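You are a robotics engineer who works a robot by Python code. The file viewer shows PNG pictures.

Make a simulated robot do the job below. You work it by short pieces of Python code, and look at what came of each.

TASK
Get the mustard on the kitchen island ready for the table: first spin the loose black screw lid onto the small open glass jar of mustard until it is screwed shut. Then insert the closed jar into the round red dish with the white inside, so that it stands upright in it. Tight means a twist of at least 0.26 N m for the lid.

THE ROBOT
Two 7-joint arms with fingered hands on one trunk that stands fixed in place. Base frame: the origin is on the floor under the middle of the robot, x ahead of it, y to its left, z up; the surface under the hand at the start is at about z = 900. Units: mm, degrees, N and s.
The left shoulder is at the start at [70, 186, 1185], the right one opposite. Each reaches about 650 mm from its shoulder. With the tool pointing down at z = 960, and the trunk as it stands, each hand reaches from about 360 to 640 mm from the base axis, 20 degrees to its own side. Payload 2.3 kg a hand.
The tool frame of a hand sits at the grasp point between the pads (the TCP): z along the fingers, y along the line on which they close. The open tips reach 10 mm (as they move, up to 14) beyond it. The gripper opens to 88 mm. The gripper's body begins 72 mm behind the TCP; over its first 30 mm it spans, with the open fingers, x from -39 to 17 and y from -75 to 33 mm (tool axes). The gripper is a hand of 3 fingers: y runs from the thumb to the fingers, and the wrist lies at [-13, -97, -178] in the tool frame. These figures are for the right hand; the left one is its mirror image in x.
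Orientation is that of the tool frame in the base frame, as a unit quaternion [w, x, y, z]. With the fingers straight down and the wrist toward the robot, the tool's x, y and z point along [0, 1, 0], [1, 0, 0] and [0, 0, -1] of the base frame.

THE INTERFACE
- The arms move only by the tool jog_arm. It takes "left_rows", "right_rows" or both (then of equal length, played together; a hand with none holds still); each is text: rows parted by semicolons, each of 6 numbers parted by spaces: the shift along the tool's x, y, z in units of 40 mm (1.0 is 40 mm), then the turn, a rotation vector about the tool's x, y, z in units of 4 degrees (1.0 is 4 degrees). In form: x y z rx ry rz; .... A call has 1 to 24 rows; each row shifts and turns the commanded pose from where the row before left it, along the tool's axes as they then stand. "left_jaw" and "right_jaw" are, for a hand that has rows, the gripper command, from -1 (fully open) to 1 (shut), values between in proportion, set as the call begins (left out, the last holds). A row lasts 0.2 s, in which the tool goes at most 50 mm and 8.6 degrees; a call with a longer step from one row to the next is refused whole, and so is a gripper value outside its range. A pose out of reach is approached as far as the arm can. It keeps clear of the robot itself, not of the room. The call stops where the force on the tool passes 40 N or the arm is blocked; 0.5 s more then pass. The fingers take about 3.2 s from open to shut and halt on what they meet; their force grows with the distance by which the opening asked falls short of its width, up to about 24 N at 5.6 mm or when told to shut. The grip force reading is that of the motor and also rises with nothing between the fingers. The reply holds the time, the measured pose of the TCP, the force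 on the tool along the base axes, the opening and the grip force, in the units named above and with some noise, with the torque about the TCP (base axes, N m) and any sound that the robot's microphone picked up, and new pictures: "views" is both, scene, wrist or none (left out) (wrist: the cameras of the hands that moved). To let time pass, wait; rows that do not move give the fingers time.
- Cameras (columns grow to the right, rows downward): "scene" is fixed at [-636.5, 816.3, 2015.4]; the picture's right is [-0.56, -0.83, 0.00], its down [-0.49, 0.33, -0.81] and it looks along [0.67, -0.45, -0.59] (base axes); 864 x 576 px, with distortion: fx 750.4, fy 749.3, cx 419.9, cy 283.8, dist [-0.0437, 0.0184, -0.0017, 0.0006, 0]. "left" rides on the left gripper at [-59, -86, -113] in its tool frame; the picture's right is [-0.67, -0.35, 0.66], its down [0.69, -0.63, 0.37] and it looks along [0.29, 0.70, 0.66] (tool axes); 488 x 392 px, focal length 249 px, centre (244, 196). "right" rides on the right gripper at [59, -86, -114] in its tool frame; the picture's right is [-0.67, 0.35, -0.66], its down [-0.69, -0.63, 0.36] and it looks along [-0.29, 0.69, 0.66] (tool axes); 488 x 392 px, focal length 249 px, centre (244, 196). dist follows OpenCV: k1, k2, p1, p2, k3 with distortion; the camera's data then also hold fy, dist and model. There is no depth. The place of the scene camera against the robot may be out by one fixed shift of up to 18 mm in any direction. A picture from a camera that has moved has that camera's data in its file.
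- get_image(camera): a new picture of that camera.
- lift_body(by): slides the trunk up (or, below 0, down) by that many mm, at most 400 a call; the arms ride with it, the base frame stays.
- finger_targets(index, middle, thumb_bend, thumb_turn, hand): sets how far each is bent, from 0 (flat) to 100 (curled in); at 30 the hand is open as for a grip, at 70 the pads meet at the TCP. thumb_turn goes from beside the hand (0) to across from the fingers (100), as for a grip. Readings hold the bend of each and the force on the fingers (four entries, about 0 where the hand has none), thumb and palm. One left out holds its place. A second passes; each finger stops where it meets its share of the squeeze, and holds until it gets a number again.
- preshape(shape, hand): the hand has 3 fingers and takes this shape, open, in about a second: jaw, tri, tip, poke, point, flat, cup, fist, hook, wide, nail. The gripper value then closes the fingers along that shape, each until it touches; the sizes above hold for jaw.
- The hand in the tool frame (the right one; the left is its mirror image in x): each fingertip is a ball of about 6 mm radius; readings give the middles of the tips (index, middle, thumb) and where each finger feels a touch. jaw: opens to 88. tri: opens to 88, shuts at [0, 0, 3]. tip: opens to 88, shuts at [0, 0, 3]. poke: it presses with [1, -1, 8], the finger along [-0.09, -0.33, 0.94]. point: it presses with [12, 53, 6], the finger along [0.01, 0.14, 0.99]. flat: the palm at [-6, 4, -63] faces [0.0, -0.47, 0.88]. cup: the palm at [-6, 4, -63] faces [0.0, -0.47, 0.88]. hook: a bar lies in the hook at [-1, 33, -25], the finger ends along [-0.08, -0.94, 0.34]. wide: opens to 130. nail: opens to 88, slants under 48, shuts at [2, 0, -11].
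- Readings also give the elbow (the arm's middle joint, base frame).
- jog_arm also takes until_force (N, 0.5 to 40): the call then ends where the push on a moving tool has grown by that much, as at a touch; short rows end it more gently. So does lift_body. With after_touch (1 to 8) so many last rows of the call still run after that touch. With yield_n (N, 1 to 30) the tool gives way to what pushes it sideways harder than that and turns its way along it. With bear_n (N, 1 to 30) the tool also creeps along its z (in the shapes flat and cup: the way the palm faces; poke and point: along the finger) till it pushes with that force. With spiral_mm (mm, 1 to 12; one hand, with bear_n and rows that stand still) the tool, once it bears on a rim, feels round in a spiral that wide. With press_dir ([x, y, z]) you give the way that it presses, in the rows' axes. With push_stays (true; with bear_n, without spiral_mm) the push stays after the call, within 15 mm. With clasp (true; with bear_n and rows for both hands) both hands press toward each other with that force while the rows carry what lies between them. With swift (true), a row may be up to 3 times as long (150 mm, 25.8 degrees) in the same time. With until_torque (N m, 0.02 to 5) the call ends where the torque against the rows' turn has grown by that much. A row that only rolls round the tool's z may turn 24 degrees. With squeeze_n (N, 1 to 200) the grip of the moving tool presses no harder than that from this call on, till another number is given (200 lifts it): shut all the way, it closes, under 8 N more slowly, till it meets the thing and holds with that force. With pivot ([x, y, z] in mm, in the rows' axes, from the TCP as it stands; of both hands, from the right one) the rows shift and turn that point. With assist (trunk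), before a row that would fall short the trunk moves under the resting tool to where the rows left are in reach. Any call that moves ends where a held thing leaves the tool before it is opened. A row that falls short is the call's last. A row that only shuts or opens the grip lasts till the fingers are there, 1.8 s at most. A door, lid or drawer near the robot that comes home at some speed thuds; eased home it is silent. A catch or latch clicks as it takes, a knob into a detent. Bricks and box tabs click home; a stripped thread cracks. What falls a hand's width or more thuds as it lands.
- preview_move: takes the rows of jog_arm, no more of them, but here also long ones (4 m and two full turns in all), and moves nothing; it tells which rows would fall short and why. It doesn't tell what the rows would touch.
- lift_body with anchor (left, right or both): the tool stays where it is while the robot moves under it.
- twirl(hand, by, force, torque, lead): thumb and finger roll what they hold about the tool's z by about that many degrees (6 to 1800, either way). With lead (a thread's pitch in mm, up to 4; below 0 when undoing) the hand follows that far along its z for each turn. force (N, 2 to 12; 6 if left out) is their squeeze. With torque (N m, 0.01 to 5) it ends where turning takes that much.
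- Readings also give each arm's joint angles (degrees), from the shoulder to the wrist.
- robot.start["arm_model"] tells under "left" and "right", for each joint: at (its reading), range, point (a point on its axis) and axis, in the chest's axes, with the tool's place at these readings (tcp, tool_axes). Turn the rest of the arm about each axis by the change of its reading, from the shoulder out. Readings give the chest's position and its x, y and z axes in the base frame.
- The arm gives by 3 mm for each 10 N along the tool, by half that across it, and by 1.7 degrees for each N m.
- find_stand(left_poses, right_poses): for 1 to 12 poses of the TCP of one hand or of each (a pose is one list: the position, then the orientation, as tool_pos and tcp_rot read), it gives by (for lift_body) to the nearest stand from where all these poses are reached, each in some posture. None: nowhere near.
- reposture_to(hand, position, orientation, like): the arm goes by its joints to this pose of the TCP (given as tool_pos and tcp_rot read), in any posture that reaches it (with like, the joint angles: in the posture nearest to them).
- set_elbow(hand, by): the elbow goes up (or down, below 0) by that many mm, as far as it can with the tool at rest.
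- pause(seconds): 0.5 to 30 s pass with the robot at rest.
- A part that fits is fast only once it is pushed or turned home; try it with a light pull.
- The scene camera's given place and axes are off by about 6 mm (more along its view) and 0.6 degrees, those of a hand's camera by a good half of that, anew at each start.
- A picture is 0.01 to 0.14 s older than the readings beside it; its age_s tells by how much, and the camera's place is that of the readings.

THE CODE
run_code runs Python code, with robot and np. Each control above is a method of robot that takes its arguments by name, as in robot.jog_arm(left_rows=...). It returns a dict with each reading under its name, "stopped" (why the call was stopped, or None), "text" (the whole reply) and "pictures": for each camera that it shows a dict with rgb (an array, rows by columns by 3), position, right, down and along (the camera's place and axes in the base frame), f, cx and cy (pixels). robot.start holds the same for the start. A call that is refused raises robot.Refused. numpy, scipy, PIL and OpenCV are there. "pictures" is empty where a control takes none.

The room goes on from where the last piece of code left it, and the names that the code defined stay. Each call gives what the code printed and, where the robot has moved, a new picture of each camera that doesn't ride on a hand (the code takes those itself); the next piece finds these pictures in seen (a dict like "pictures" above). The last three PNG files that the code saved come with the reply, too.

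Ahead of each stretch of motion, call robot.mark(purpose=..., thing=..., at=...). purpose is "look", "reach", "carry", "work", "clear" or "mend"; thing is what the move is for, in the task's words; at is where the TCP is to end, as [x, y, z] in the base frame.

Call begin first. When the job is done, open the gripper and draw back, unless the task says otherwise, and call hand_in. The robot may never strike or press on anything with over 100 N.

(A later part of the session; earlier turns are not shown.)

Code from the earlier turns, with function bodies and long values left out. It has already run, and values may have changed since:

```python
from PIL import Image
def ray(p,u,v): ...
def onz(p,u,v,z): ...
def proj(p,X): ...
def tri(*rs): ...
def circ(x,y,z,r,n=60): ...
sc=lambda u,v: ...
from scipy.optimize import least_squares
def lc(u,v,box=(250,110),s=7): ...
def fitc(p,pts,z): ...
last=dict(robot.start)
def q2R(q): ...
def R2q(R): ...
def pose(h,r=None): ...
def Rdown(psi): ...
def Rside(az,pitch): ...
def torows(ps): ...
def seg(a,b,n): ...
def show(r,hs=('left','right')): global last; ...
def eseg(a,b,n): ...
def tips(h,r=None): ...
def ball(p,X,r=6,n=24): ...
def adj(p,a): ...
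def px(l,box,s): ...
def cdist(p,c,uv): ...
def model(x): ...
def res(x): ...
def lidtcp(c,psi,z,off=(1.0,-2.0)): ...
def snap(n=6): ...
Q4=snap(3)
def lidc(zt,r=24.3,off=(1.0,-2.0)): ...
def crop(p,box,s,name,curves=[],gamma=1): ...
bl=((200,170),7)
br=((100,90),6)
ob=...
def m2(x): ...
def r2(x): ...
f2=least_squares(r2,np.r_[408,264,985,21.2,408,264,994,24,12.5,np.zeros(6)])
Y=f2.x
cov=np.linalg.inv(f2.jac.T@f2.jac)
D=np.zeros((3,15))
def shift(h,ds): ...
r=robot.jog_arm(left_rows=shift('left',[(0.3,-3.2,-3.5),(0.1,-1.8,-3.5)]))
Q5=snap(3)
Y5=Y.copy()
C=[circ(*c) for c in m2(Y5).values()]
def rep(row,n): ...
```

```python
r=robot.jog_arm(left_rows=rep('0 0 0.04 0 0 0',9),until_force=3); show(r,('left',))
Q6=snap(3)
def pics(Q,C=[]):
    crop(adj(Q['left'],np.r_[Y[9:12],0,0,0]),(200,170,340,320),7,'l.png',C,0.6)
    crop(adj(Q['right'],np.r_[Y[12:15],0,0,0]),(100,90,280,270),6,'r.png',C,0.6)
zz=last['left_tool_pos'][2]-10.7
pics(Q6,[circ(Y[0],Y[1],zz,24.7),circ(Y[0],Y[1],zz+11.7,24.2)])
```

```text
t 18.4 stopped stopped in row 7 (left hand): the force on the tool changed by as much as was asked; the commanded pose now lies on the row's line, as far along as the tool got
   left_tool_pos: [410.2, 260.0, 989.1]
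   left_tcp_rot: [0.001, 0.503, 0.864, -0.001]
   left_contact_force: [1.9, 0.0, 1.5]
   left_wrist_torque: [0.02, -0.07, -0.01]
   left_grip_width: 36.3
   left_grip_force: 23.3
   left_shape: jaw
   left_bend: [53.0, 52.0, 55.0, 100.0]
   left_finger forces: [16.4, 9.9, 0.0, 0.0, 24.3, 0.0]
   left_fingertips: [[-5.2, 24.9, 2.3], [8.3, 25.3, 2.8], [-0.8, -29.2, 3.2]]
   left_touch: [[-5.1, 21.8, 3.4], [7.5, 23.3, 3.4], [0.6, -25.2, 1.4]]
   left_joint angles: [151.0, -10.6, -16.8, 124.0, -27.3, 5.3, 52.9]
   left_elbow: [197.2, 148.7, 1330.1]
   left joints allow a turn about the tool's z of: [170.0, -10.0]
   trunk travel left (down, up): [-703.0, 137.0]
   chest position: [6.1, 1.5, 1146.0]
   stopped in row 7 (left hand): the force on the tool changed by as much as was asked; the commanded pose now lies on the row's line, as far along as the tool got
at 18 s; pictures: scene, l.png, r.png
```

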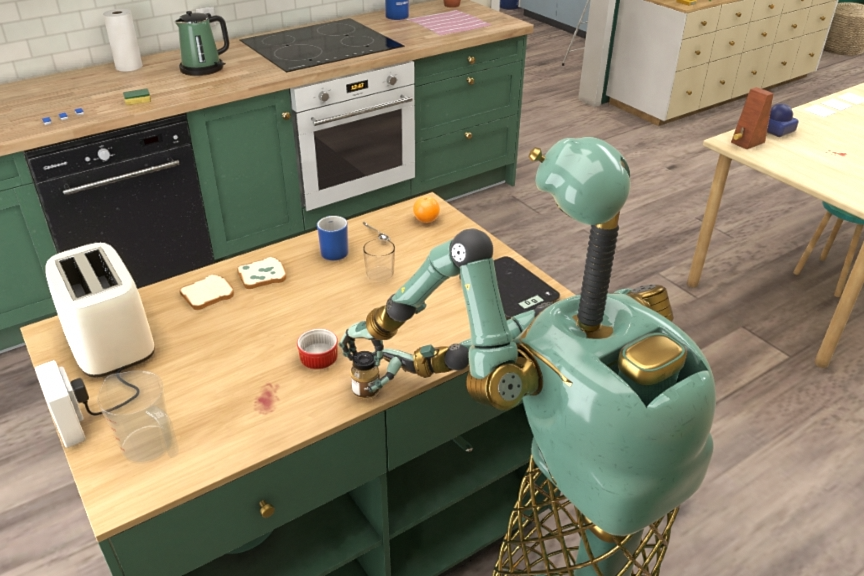

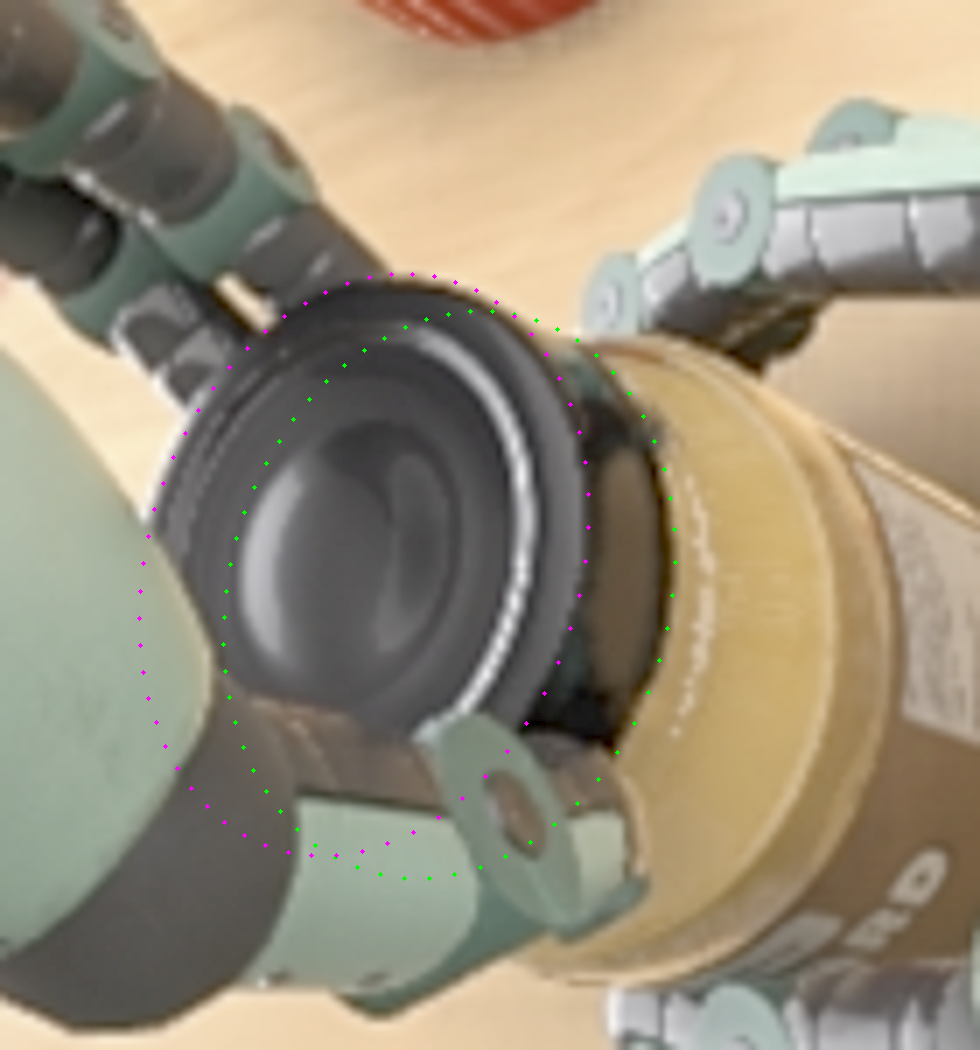

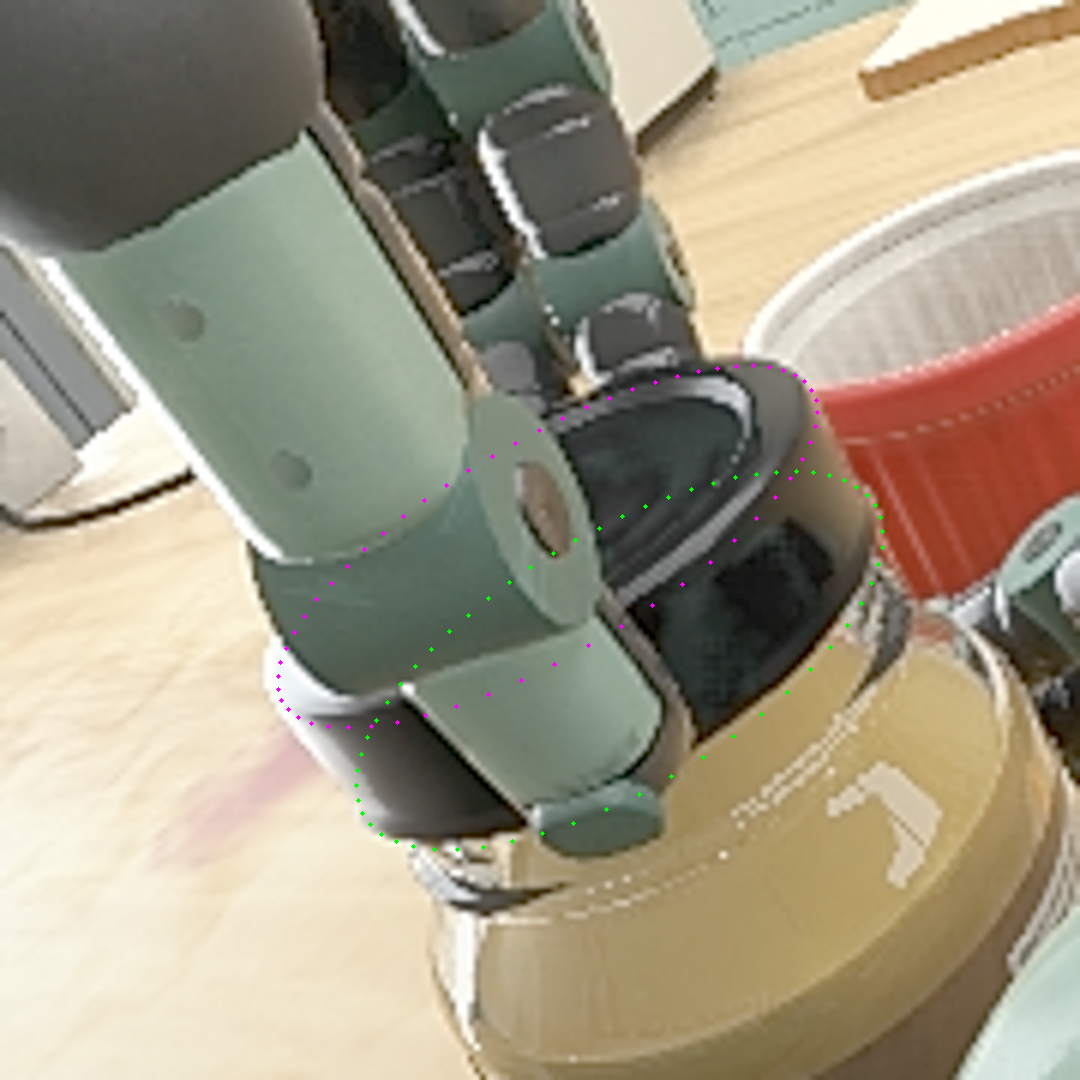

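```python
piv=[2.4,-1.3,0]
print(robot.preview_move(left_rows=rep('0 0 0 0 0 2',20))['text'])
robot.mark(purpose='work',thing='black screw lid',at=[406,262,988])
r=robot.jog_arm(left_rows=rep('0 0 0 0 0 2',20),pivot=piv,bear_n=4,until_torque=0.3); show(r)
Q7=snap(3)
zz=last['left_tool_pos'][2]-10.7
pics(Q7,[circ(Y[0],Y[1],zz,24.7),circ(Y[0],Y[1],zz+11.7,24.2)])
def yaw(h='left'):
    R=pose(h)[1]; return np.degrees(np.arctan2(R[1,1],R[0,1]))
print(yaw())
```

```text
every row is in reach
left fingertips at the last pose, as now bent (base frame): [[390.0, 245.0, 987.0], [400.0, 235.0, 987.0], [429.0, 283.0, 987.0]]
t 23.0 stopped None
   left_tool_pos: [406.0, 264.4, 988.3]
   left_tcp_rot: [0.003, 0.939, -0.344, -0.001]
   left_contact_force: [-4.1, 0.7, 2.9]
   left_wrist_torque: [-0.01, 0.01, 0.02]
   left_grip_width: 36.2
   left_grip_force: 24.6
   left_shape: jaw
   left_bend: [53.0, 52.0, 55.0, 100.0]
   left_finger forces: [16.7, 10.3, 0.1, 0.1, 24.4, 0.0]
   left_fingertips: [[-5.2, 25.2, 3.1], [8.0, 25.9, 2.3], [0.3, -29.6, 3.4]]
   left_touch: [[-5.1, 22.0, 3.1], [7.8, 23.0, 3.0], [0.0, -26.2, 1.8]]
   left_joint angles: [106.7, 35.1, 49.5, 41.3, -29.6, -105.7, -129.5]
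   left_elbow: [265.0, 304.9, 1187.4]
   right_tool_pos: [408.2, 265.0, 934.3]
   right_tcp_rot: [-0.404, 0.581, 0.579, 0.405]
   right_contact_force: [2.9, -1.0, -0.2]
   right_wrist_torque: [-0.07, 0.07, -0.05]
   right_grip_width: 46.1
   right_grip_force: 24.1
   right_shape: jaw
   right_bend: [46.0, 45.0, 55.0, 100.0]
   right_finger forces: [16.7, 10.0, 0.0, 0.0, 23.2, 0.0]
   right_fingertips: [[4.8, 31.8, 2.7], [-8.0, 33.2, 3.8], [-0.2, -30.5, 2.2]]
   right_touch: [[4.3, 29.8, 1.0], [-7.1, 29.6, 3.6], [-0.3, -27.9, 1.8]]
   right_joint angles: [58.6, -13.6, 86.3, 63.9, -14.0, 29.9, -21.4]
   right_elbow: [256.4, -110.8, 1030.1]
   left joints allow a turn about the tool's z of: [20.0, -110.0]
   trunk travel left (down, up): [-703.0, 137.0]
   chest position: [5.3, 2.3, 1145.6]
-130.2403652689912
at 23 s; pictures: scene, l.png, r.png
```

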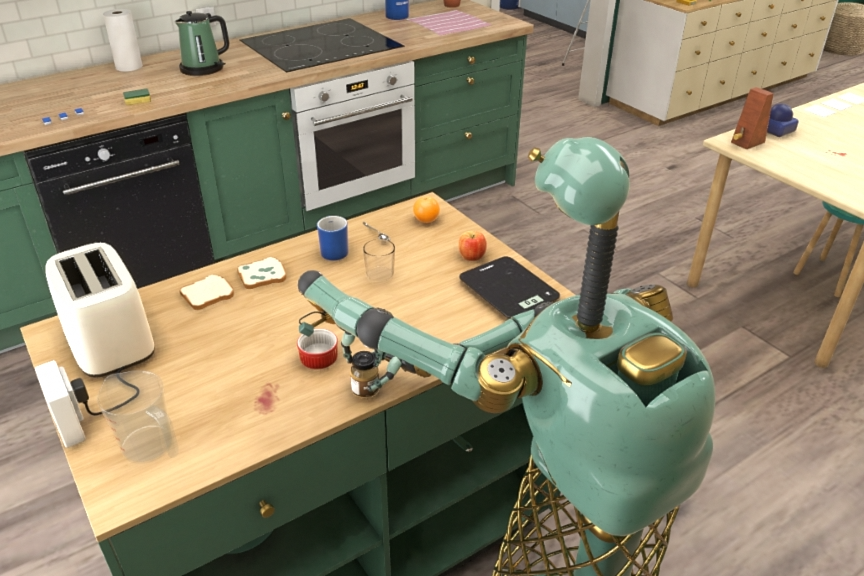

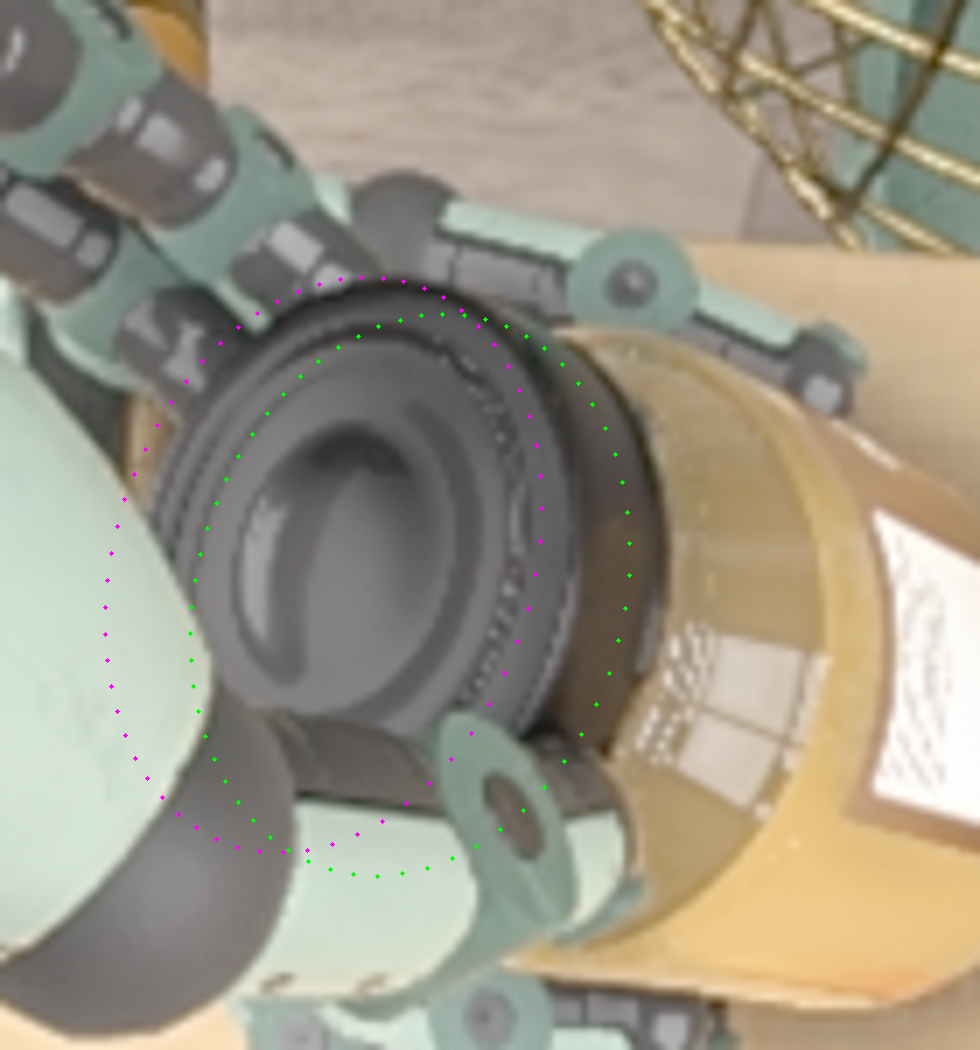

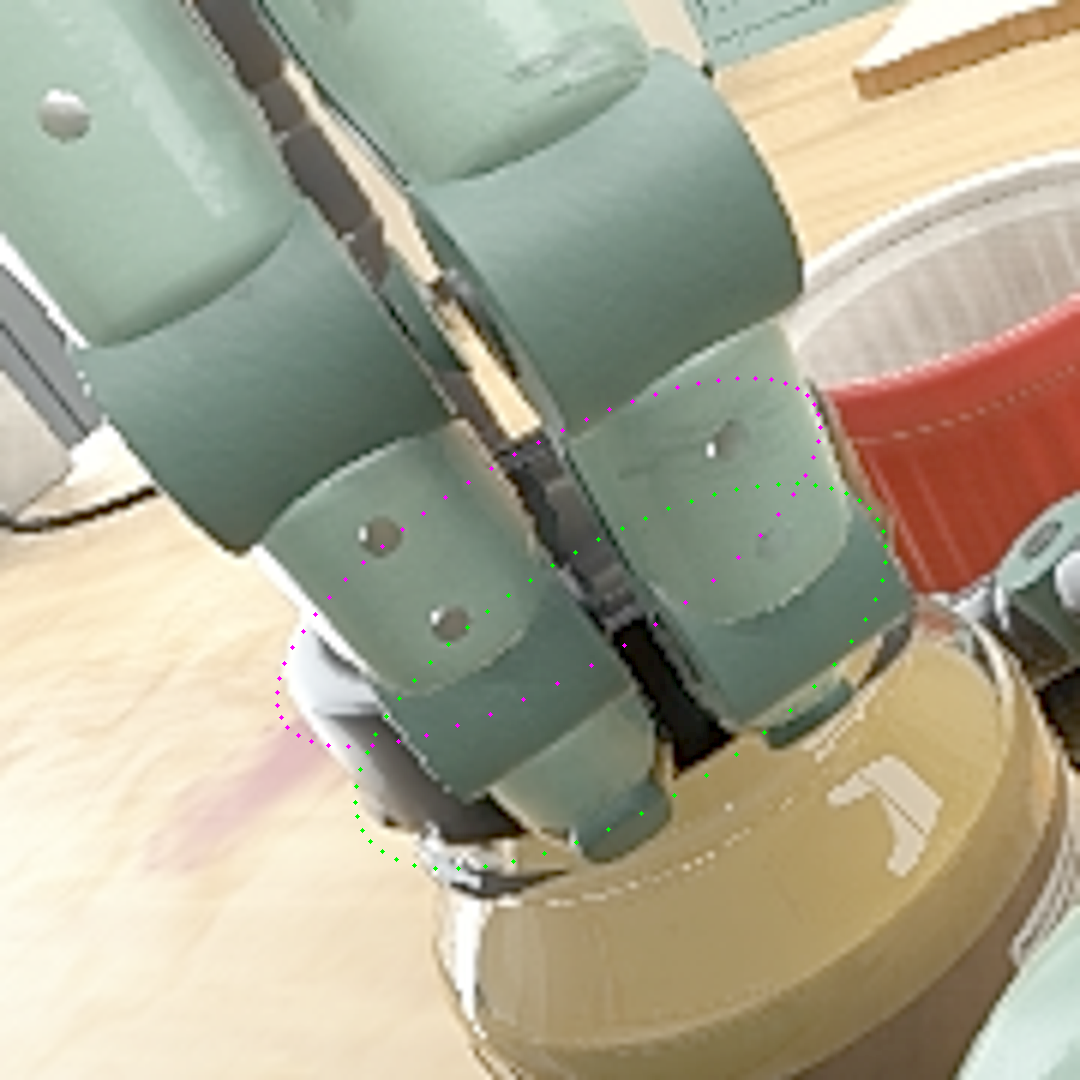

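```python
rows='0 0 0 0 0 0; 0 0 0 0 0 -2.5; '+rep('0 0 0 0 0 -4',8)+'; 0 0 0 0 0 -2'
print(robot.preview_move(left_rows=rows)['text'])
robot.mark(purpose='work',thing='black screw lid',at=[410,260.5,988])
try:
    r=robot.jog_arm(left_rows=rows,left_jaw=-0.45,pivot=[2.1,-1.1,0]); show(r)
    Q8=snap(3)
    zz=last['left_tool_pos'][2]-10.7
    pics(Q8,[circ(Y[0],Y[1],zz,24.7),circ(Y[0],Y[1],zz+11.7,24.2)]); print(yaw())
except robot.Refused as e: print(e)
```

```text
every row is in reach
left fingertips at the last pose, as now bent (base frame): [[431.0, 264.0, 985.0], [428.0, 278.0, 985.0], [378.0, 254.0, 985.0]]
t 27.6 stopped None
   left_tool_pos: [409.3, 259.9, 987.5]
   left_tcp_rot: [0.002, 0.602, 0.798, 0.0]
   left_contact_force: [0.6, -0.7, 0.6]
   left_wrist_torque: [-0.03, 0.01, 0.02]
   left_grip_width: 66.1
   left_grip_force: 0.0
   left_shape: jaw
   left_bend: [40.0, 41.0, 40.0, 99.0]
   left_finger forces: [0.1, 0.0, 0.1, 0.0, 0.0, 0.0]
   left_fingertips: [[-5.2, 37.9, 4.4], [9.0, 37.3, 4.1], [1.1, -39.5, 2.9]]
   left_joint angles: [152.8, -1.1, -16.5, 124.9, -34.5, 10.3, 40.5]
   left_elbow: [193.7, 189.3, 1341.7]
   right_tool_pos: [407.7, 265.2, 934.3]
   right_tcp_rot: [-0.403, 0.579, 0.581, 0.406]
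   right_contact_force: [-0.5, -0.1, -0.5]
   right_wrist_torque: [-0.03, -0.03, -0.01]
   right_grip_width: 45.8
   right_grip_force: 24.3
   right_shape: jaw
   right_bend: [47.0, 46.0, 55.0, 99.0]
   right_finger forces: [15.3, 9.2, 0.0, 0.0, 24.5, 0.1]
   right_fingertips: [[4.8, 31.8, 2.7], [-8.7, 32.9, 3.1], [1.1, -32.2, 1.7]]
   right_touch: [[4.8, 29.1, 0.6], [-8.1, 28.9, 3.0], [0.4, -30.0, 1.7]]
   right_joint angles: [58.4, -13.7, 86.3, 63.9, -14.5, 29.8, -21.4]
   right_elbow: [252.9, -106.6, 1032.9]
   left joints allow a turn about the tool's z of: [150.0, -20.0]
   trunk travel left (down, up): [-703.0, 137.0]
   chest position: [5.8, 1.9, 1145.6]
15.939441334913962
at 28 s; pictures: scene, l.png, r.png
```

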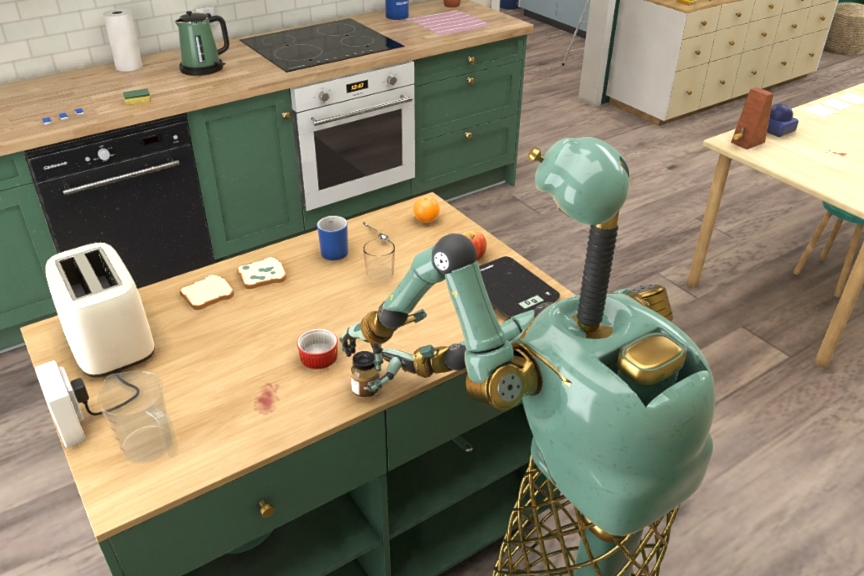

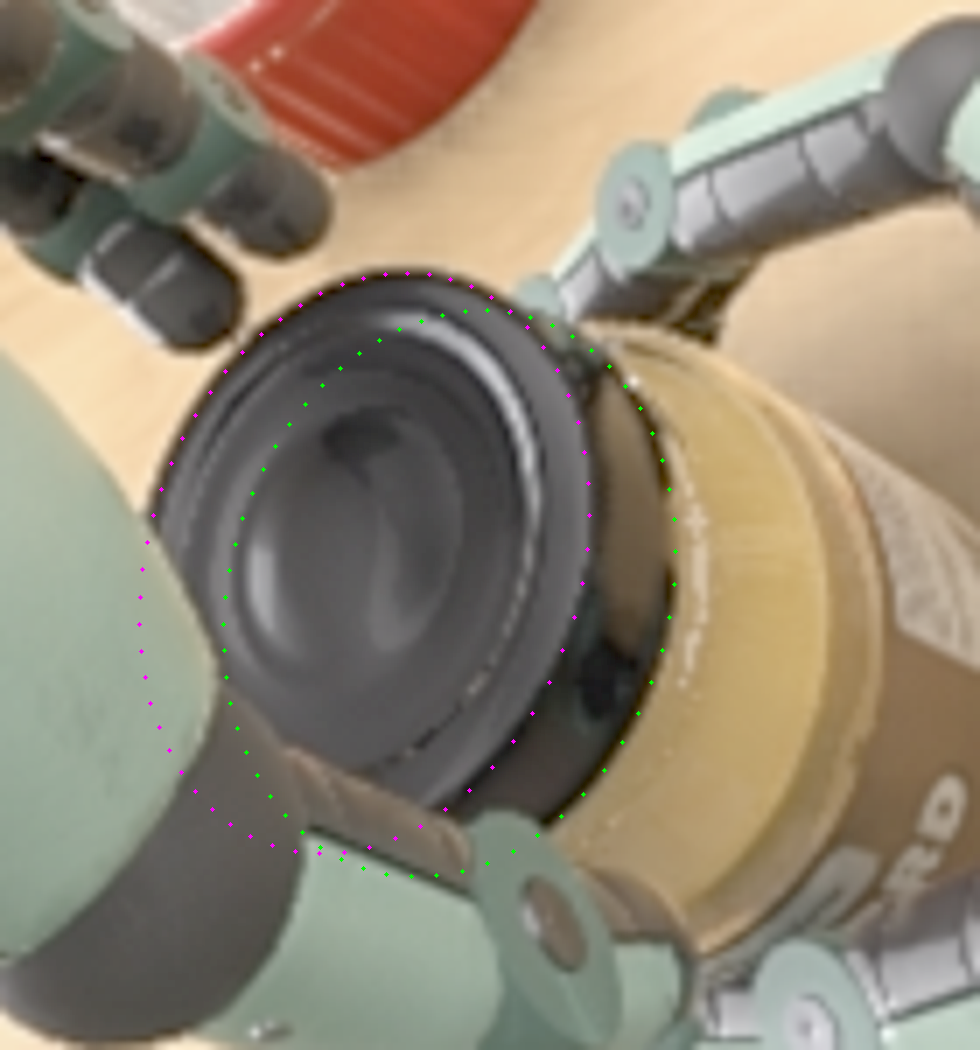

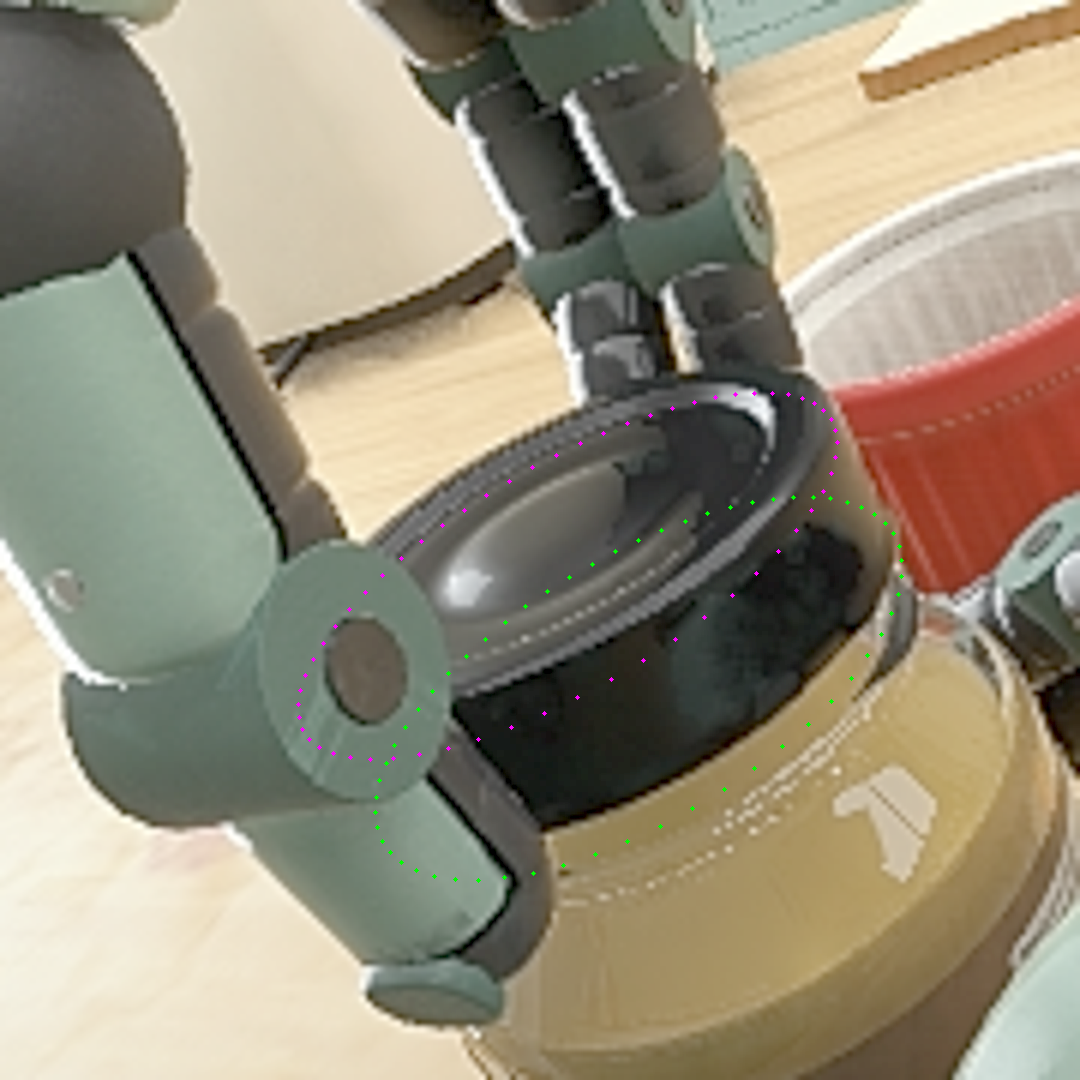

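```python
r=robot.jog_arm(left_rows='0.02 0.01 0 0 0 0; '+rep('0 0 0 0 0 0',2),left_jaw=1); show(r,('left',))
if r['stopped'] is None and r['left_grip_force']>20:
    robot.mark(purpose='work',thing='black screw lid',at=[406,263,987])
    r=robot.jog_arm(left_rows=rep('0 0 0 0 0 1.55',24),pivot=[1.5,-0.8,0],bear_n=4,until_torque=0.14); show(r)
    Q9=snap(3); pics(Q9); print(yaw())
```

```text
t 29.9 stopped None
   left_tool_pos: [409.3, 260.0, 987.3]
   left_tcp_rot: [0.002, 0.602, 0.798, 0.0]
   left_contact_force: [0.7, 1.0, -0.8]
   left_mean force: [-0.36, 0.35, -0.01]
   left_wrist_torque: [0.02, -0.01, -0.01]
   left_grip_width: 37.6
   left_grip_force: 16.9
   left_shape: jaw
   left_bend: [52.0, 52.0, 55.0, 100.0]
   left_finger forces: [12.3, 7.1, 0.1, 0.1, 18.8, 0.0]
   left_fingertips: [[-5.4, 25.5, 3.0], [10.4, 25.5, 3.2], [-0.6, -29.3, 2.1]]
   left_touch: [[-5.2, 22.6, 3.1], [9.0, 22.4, 2.7], [0.0, -26.5, 1.9]]
   left_joint angles: [152.7, -1.0, -16.5, 124.8, -34.5, 10.3, 40.4]
   left_elbow: [195.0, 189.0, 1339.6]
   left joints allow a turn about the tool's z of: [150.0, -20.0]
   trunk travel left (down, up): [-703.0, 137.0]
   chest position: [5.3, 1.8, 1145.7]
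at 30 s; pictures: scene
```

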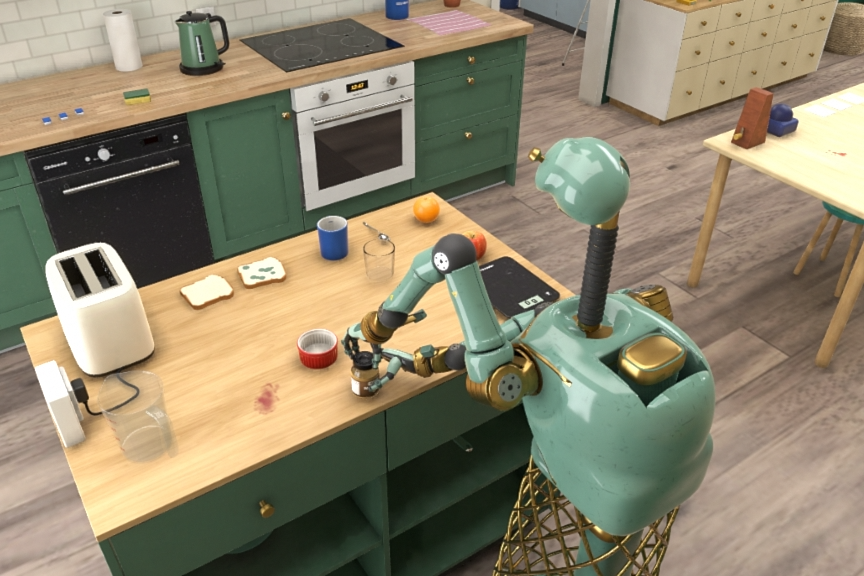

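```python
robot.mark(purpose='work',thing='black screw lid',at=[406,263,987])
r=robot.jog_arm(left_rows=rep('0 0 0 0 0 1.55',24),pivot=[1.7,-1.0,0],bear_n=4,until_torque=0.14); show(r)
Q9=snap(3); pics(Q9); print(yaw())
```

```text
t 33.8 stopped stopped in row 17 (left hand): the torque grew by the amount asked; the commanded pose is now the measured one
   left_tool_pos: [407.8, 262.5, 985.1]
   left_tcp_rot: [0.002, 0.996, 0.093, 0.001]
   left_contact_force: [-0.8, -1.3, 2.1]
   left_wrist_torque: [-0.01, 0.0, 0.12]
   left_grip_width: 37.4
   left_grip_force: 24.0
   left_shape: jaw
   left_bend: [53.0, 53.0, 55.0, 100.0]
   left_finger forces: [16.0, 9.1, 0.1, 0.0, 23.7, 0.0]
   left_fingertips: [[-4.9, 24.5, 3.6], [10.6, 24.9, 3.1], [-0.6, -29.3, 2.1]]
   left_touch: [[-4.5, 22.8, 3.2], [9.2, 21.5, 2.7], [-1.0, -26.5, 2.5]]
   left_joint angles: [124.7, 58.6, 41.7, 79.2, -31.5, -66.4, -81.1]
   left_elbow: [190.8, 372.4, 1204.6]
   right_tool_pos: [408.8, 266.1, 935.8]
   right_tcp_rot: [-0.4, 0.582, 0.58, 0.406]
   right_contact_force: [0.2, -0.2, 0.4]
   right_wrist_torque: [-0.05, -0.07, -0.12]
   right_grip_width: 45.8
   right_grip_force: 23.7
   right_shape: jaw
   right_bend: [46.0, 46.0, 55.0, 100.0]
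   right_finger forces: [14.9, 8.6, 0.0, 0.0, 24.0, 0.0]
   right_fingertips: [[4.8, 31.8, 2.7], [-8.7, 32.9, 3.1], [-0.4, -31.9, 1.9]]
   right_touch: [[4.5, 30.1, 0.7], [-9.3, 28.9, 4.0], [-0.3, -28.8, 1.4]]
   right_joint angles: [58.5, -13.8, 86.3, 63.9, -14.3, 30.4, -21.4]
   right_elbow: [253.1, -111.3, 1029.9]
   left joints allow a turn about the tool's z of: [60.0, -60.0]
   trunk travel left (down, up): [-703.0, 137.0]
   chest position: [5.2, 2.7, 1145.6]
   stopped in row 17 (left hand): the torque grew by the amount asked; the commanded pose is now the measured one
-79.3313131974678
at 34 s; pictures: scene, l.png, r.png
```

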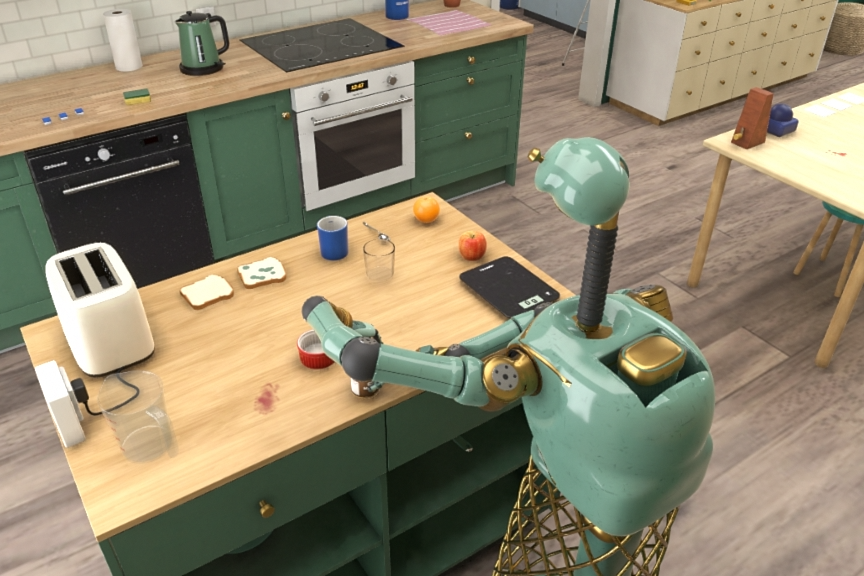

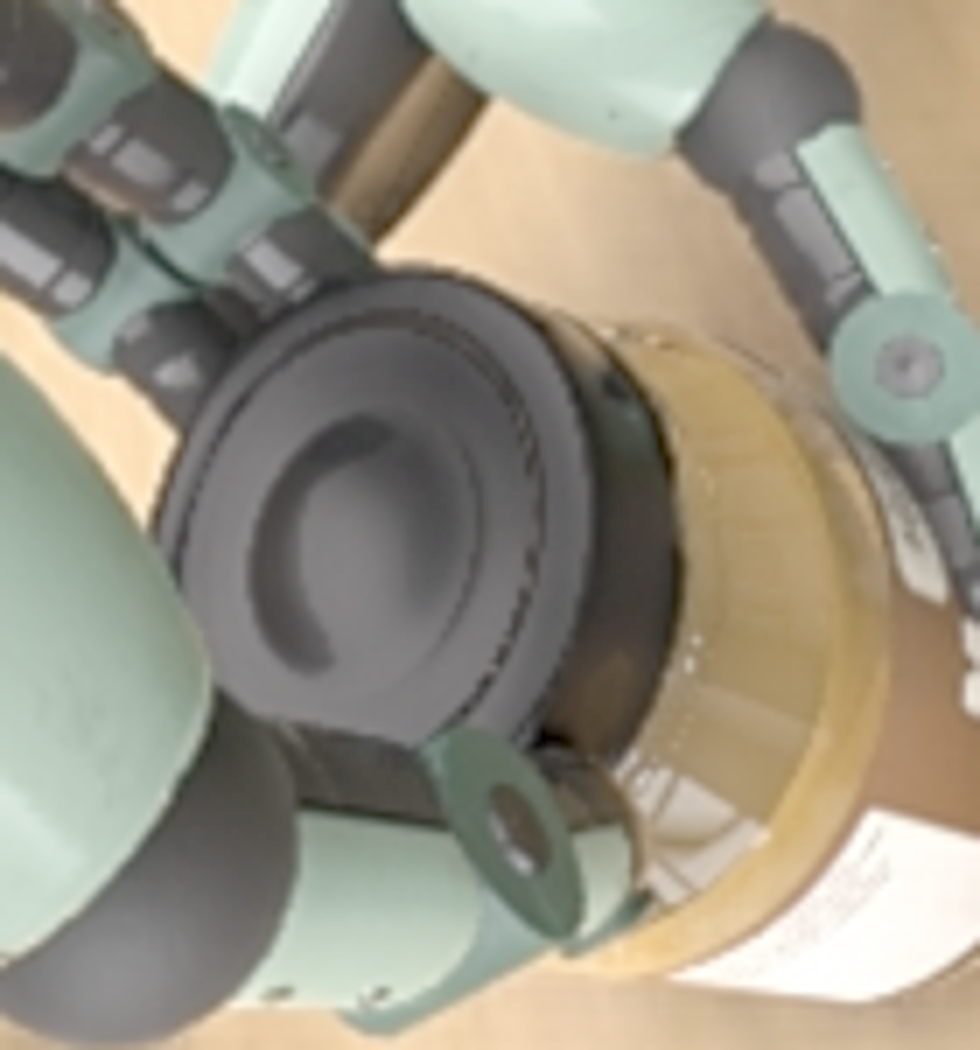

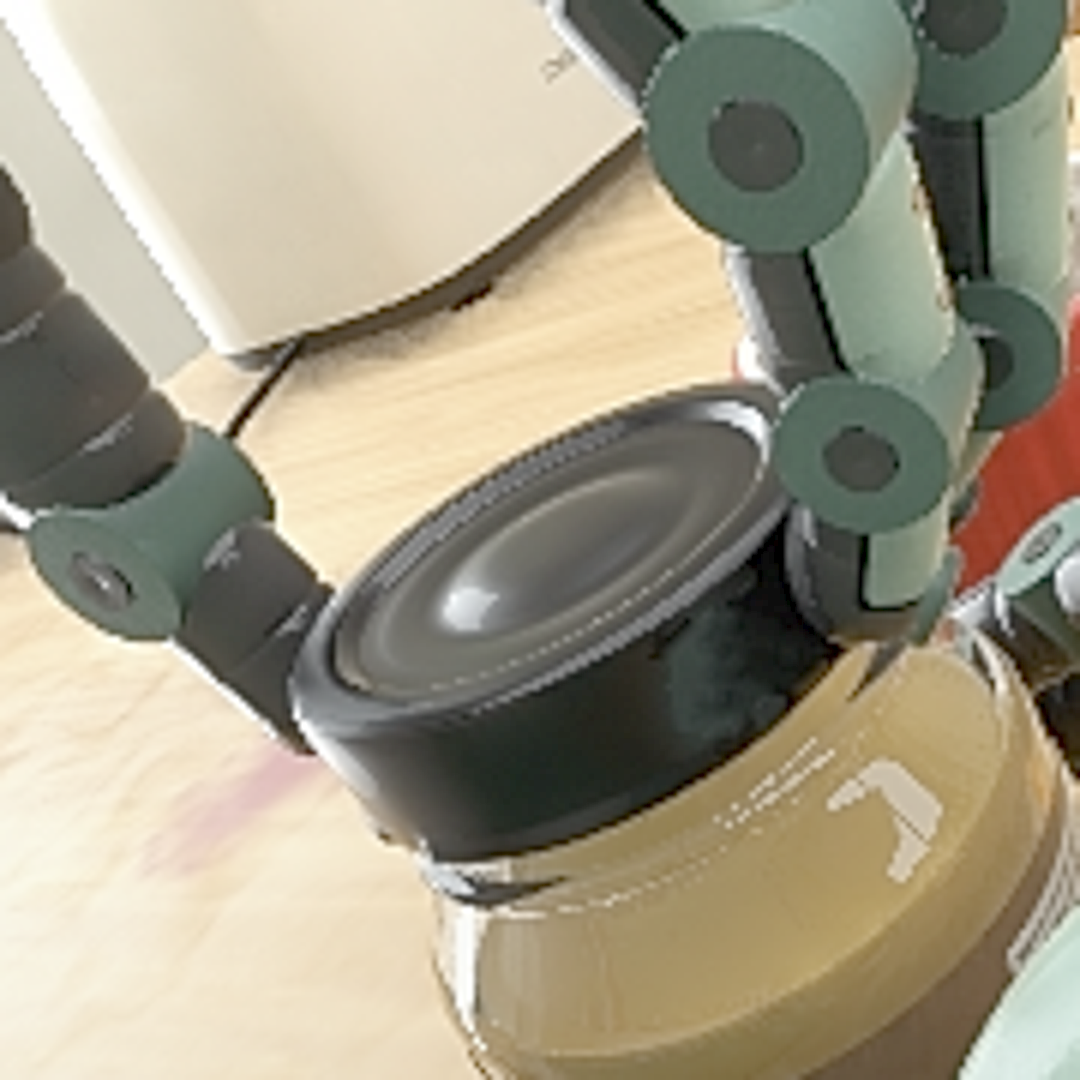

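```python
r=robot.jog_arm(left_rows=rep('0 0 0 0 0 0.55',20),pivot=[1.7,-1.0,0],bear_n=4,until_torque=0.24); show(r)
Q10=snap(3); pics(Q10); print(yaw())
a=np.concatenate([Q9['right']['rgb'][140:340,130:310],Q10['right']['rgb'][140:340,130:310]],1)
Image.fromarray(a).resize((1440,800),Image.BICUBIC).save('cmp.png')
```

```text
t 36.6 stopped stopped in row 6 (left hand): the torque grew by the amount asked; the commanded pose is now the measured one
   left_tool_pos: [408.1, 260.6, 985.7]
   left_tcp_rot: [0.003, 1.0, -0.002, 0.0]
   left_contact_force: [-0.6, 0.1, 1.0]
   left_wrist_torque: [0.03, -0.03, 0.37]
   left_grip_width: 37.4
   left_grip_force: 23.8
   left_shape: jaw
   left_bend: [52.0, 53.0, 55.0, 100.0]
   left_finger forces: [16.4, 10.2, 0.0, 0.0, 24.3, 0.1]
   left_fingertips: [[-4.9, 24.5, 3.6], [8.2, 24.3, 2.9], [-1.5, -29.2, 0.8]]
   left_touch: [[-5.6, 22.6, 2.5], [8.2, 21.7, 2.6], [-0.8, -26.9, 2.5]]
   left_joint angles: [119.4, 53.7, 44.8, 70.4, -28.3, -75.4, -92.6]
   left_elbow: [208.2, 362.8, 1204.2]
   right_tool_pos: [409.2, 265.8, 935.3]
   right_tcp_rot: [-0.396, 0.587, 0.575, 0.41]
   right_contact_force: [-0.6, 1.1, 1.0]
   right_wrist_torque: [-0.06, -0.03, -0.35]
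   right_grip_width: 45.5
   right_grip_force: 24.1
   right_shape: jaw
   right_bend: [47.0, 46.0, 55.0, 100.0]
   right_finger forces: [13.7, 9.5, 0.1, 0.0, 25.7, 0.0]
   right_fingertips: [[3.9, 31.0, 3.6], [-10.6, 32.2, 3.2], [-0.4, -31.9, 1.9]]
   right_touch: [[4.6, 29.7, 1.4], [-9.7, 28.5, 4.0], [0.0, -28.4, 1.4]]
   right_joint angles: [58.2, -14.1, 86.4, 63.9, -14.6, 31.7, -21.3]
   right_elbow: [255.3, -106.9, 1028.9]
   left joints allow a turn about the tool's z of: [50.0, -130.0]
   trunk travel left (down, up): [-703.0, 137.0]
   chest position: [5.6, 4.7, 1145.1]
   stopped in row 6 (left hand): the torque grew by the amount asked; the commanded pose is now the measured one
-90.22918487512571
at 37 s; pictures: scene, l.png, r.png, cmp.png
```

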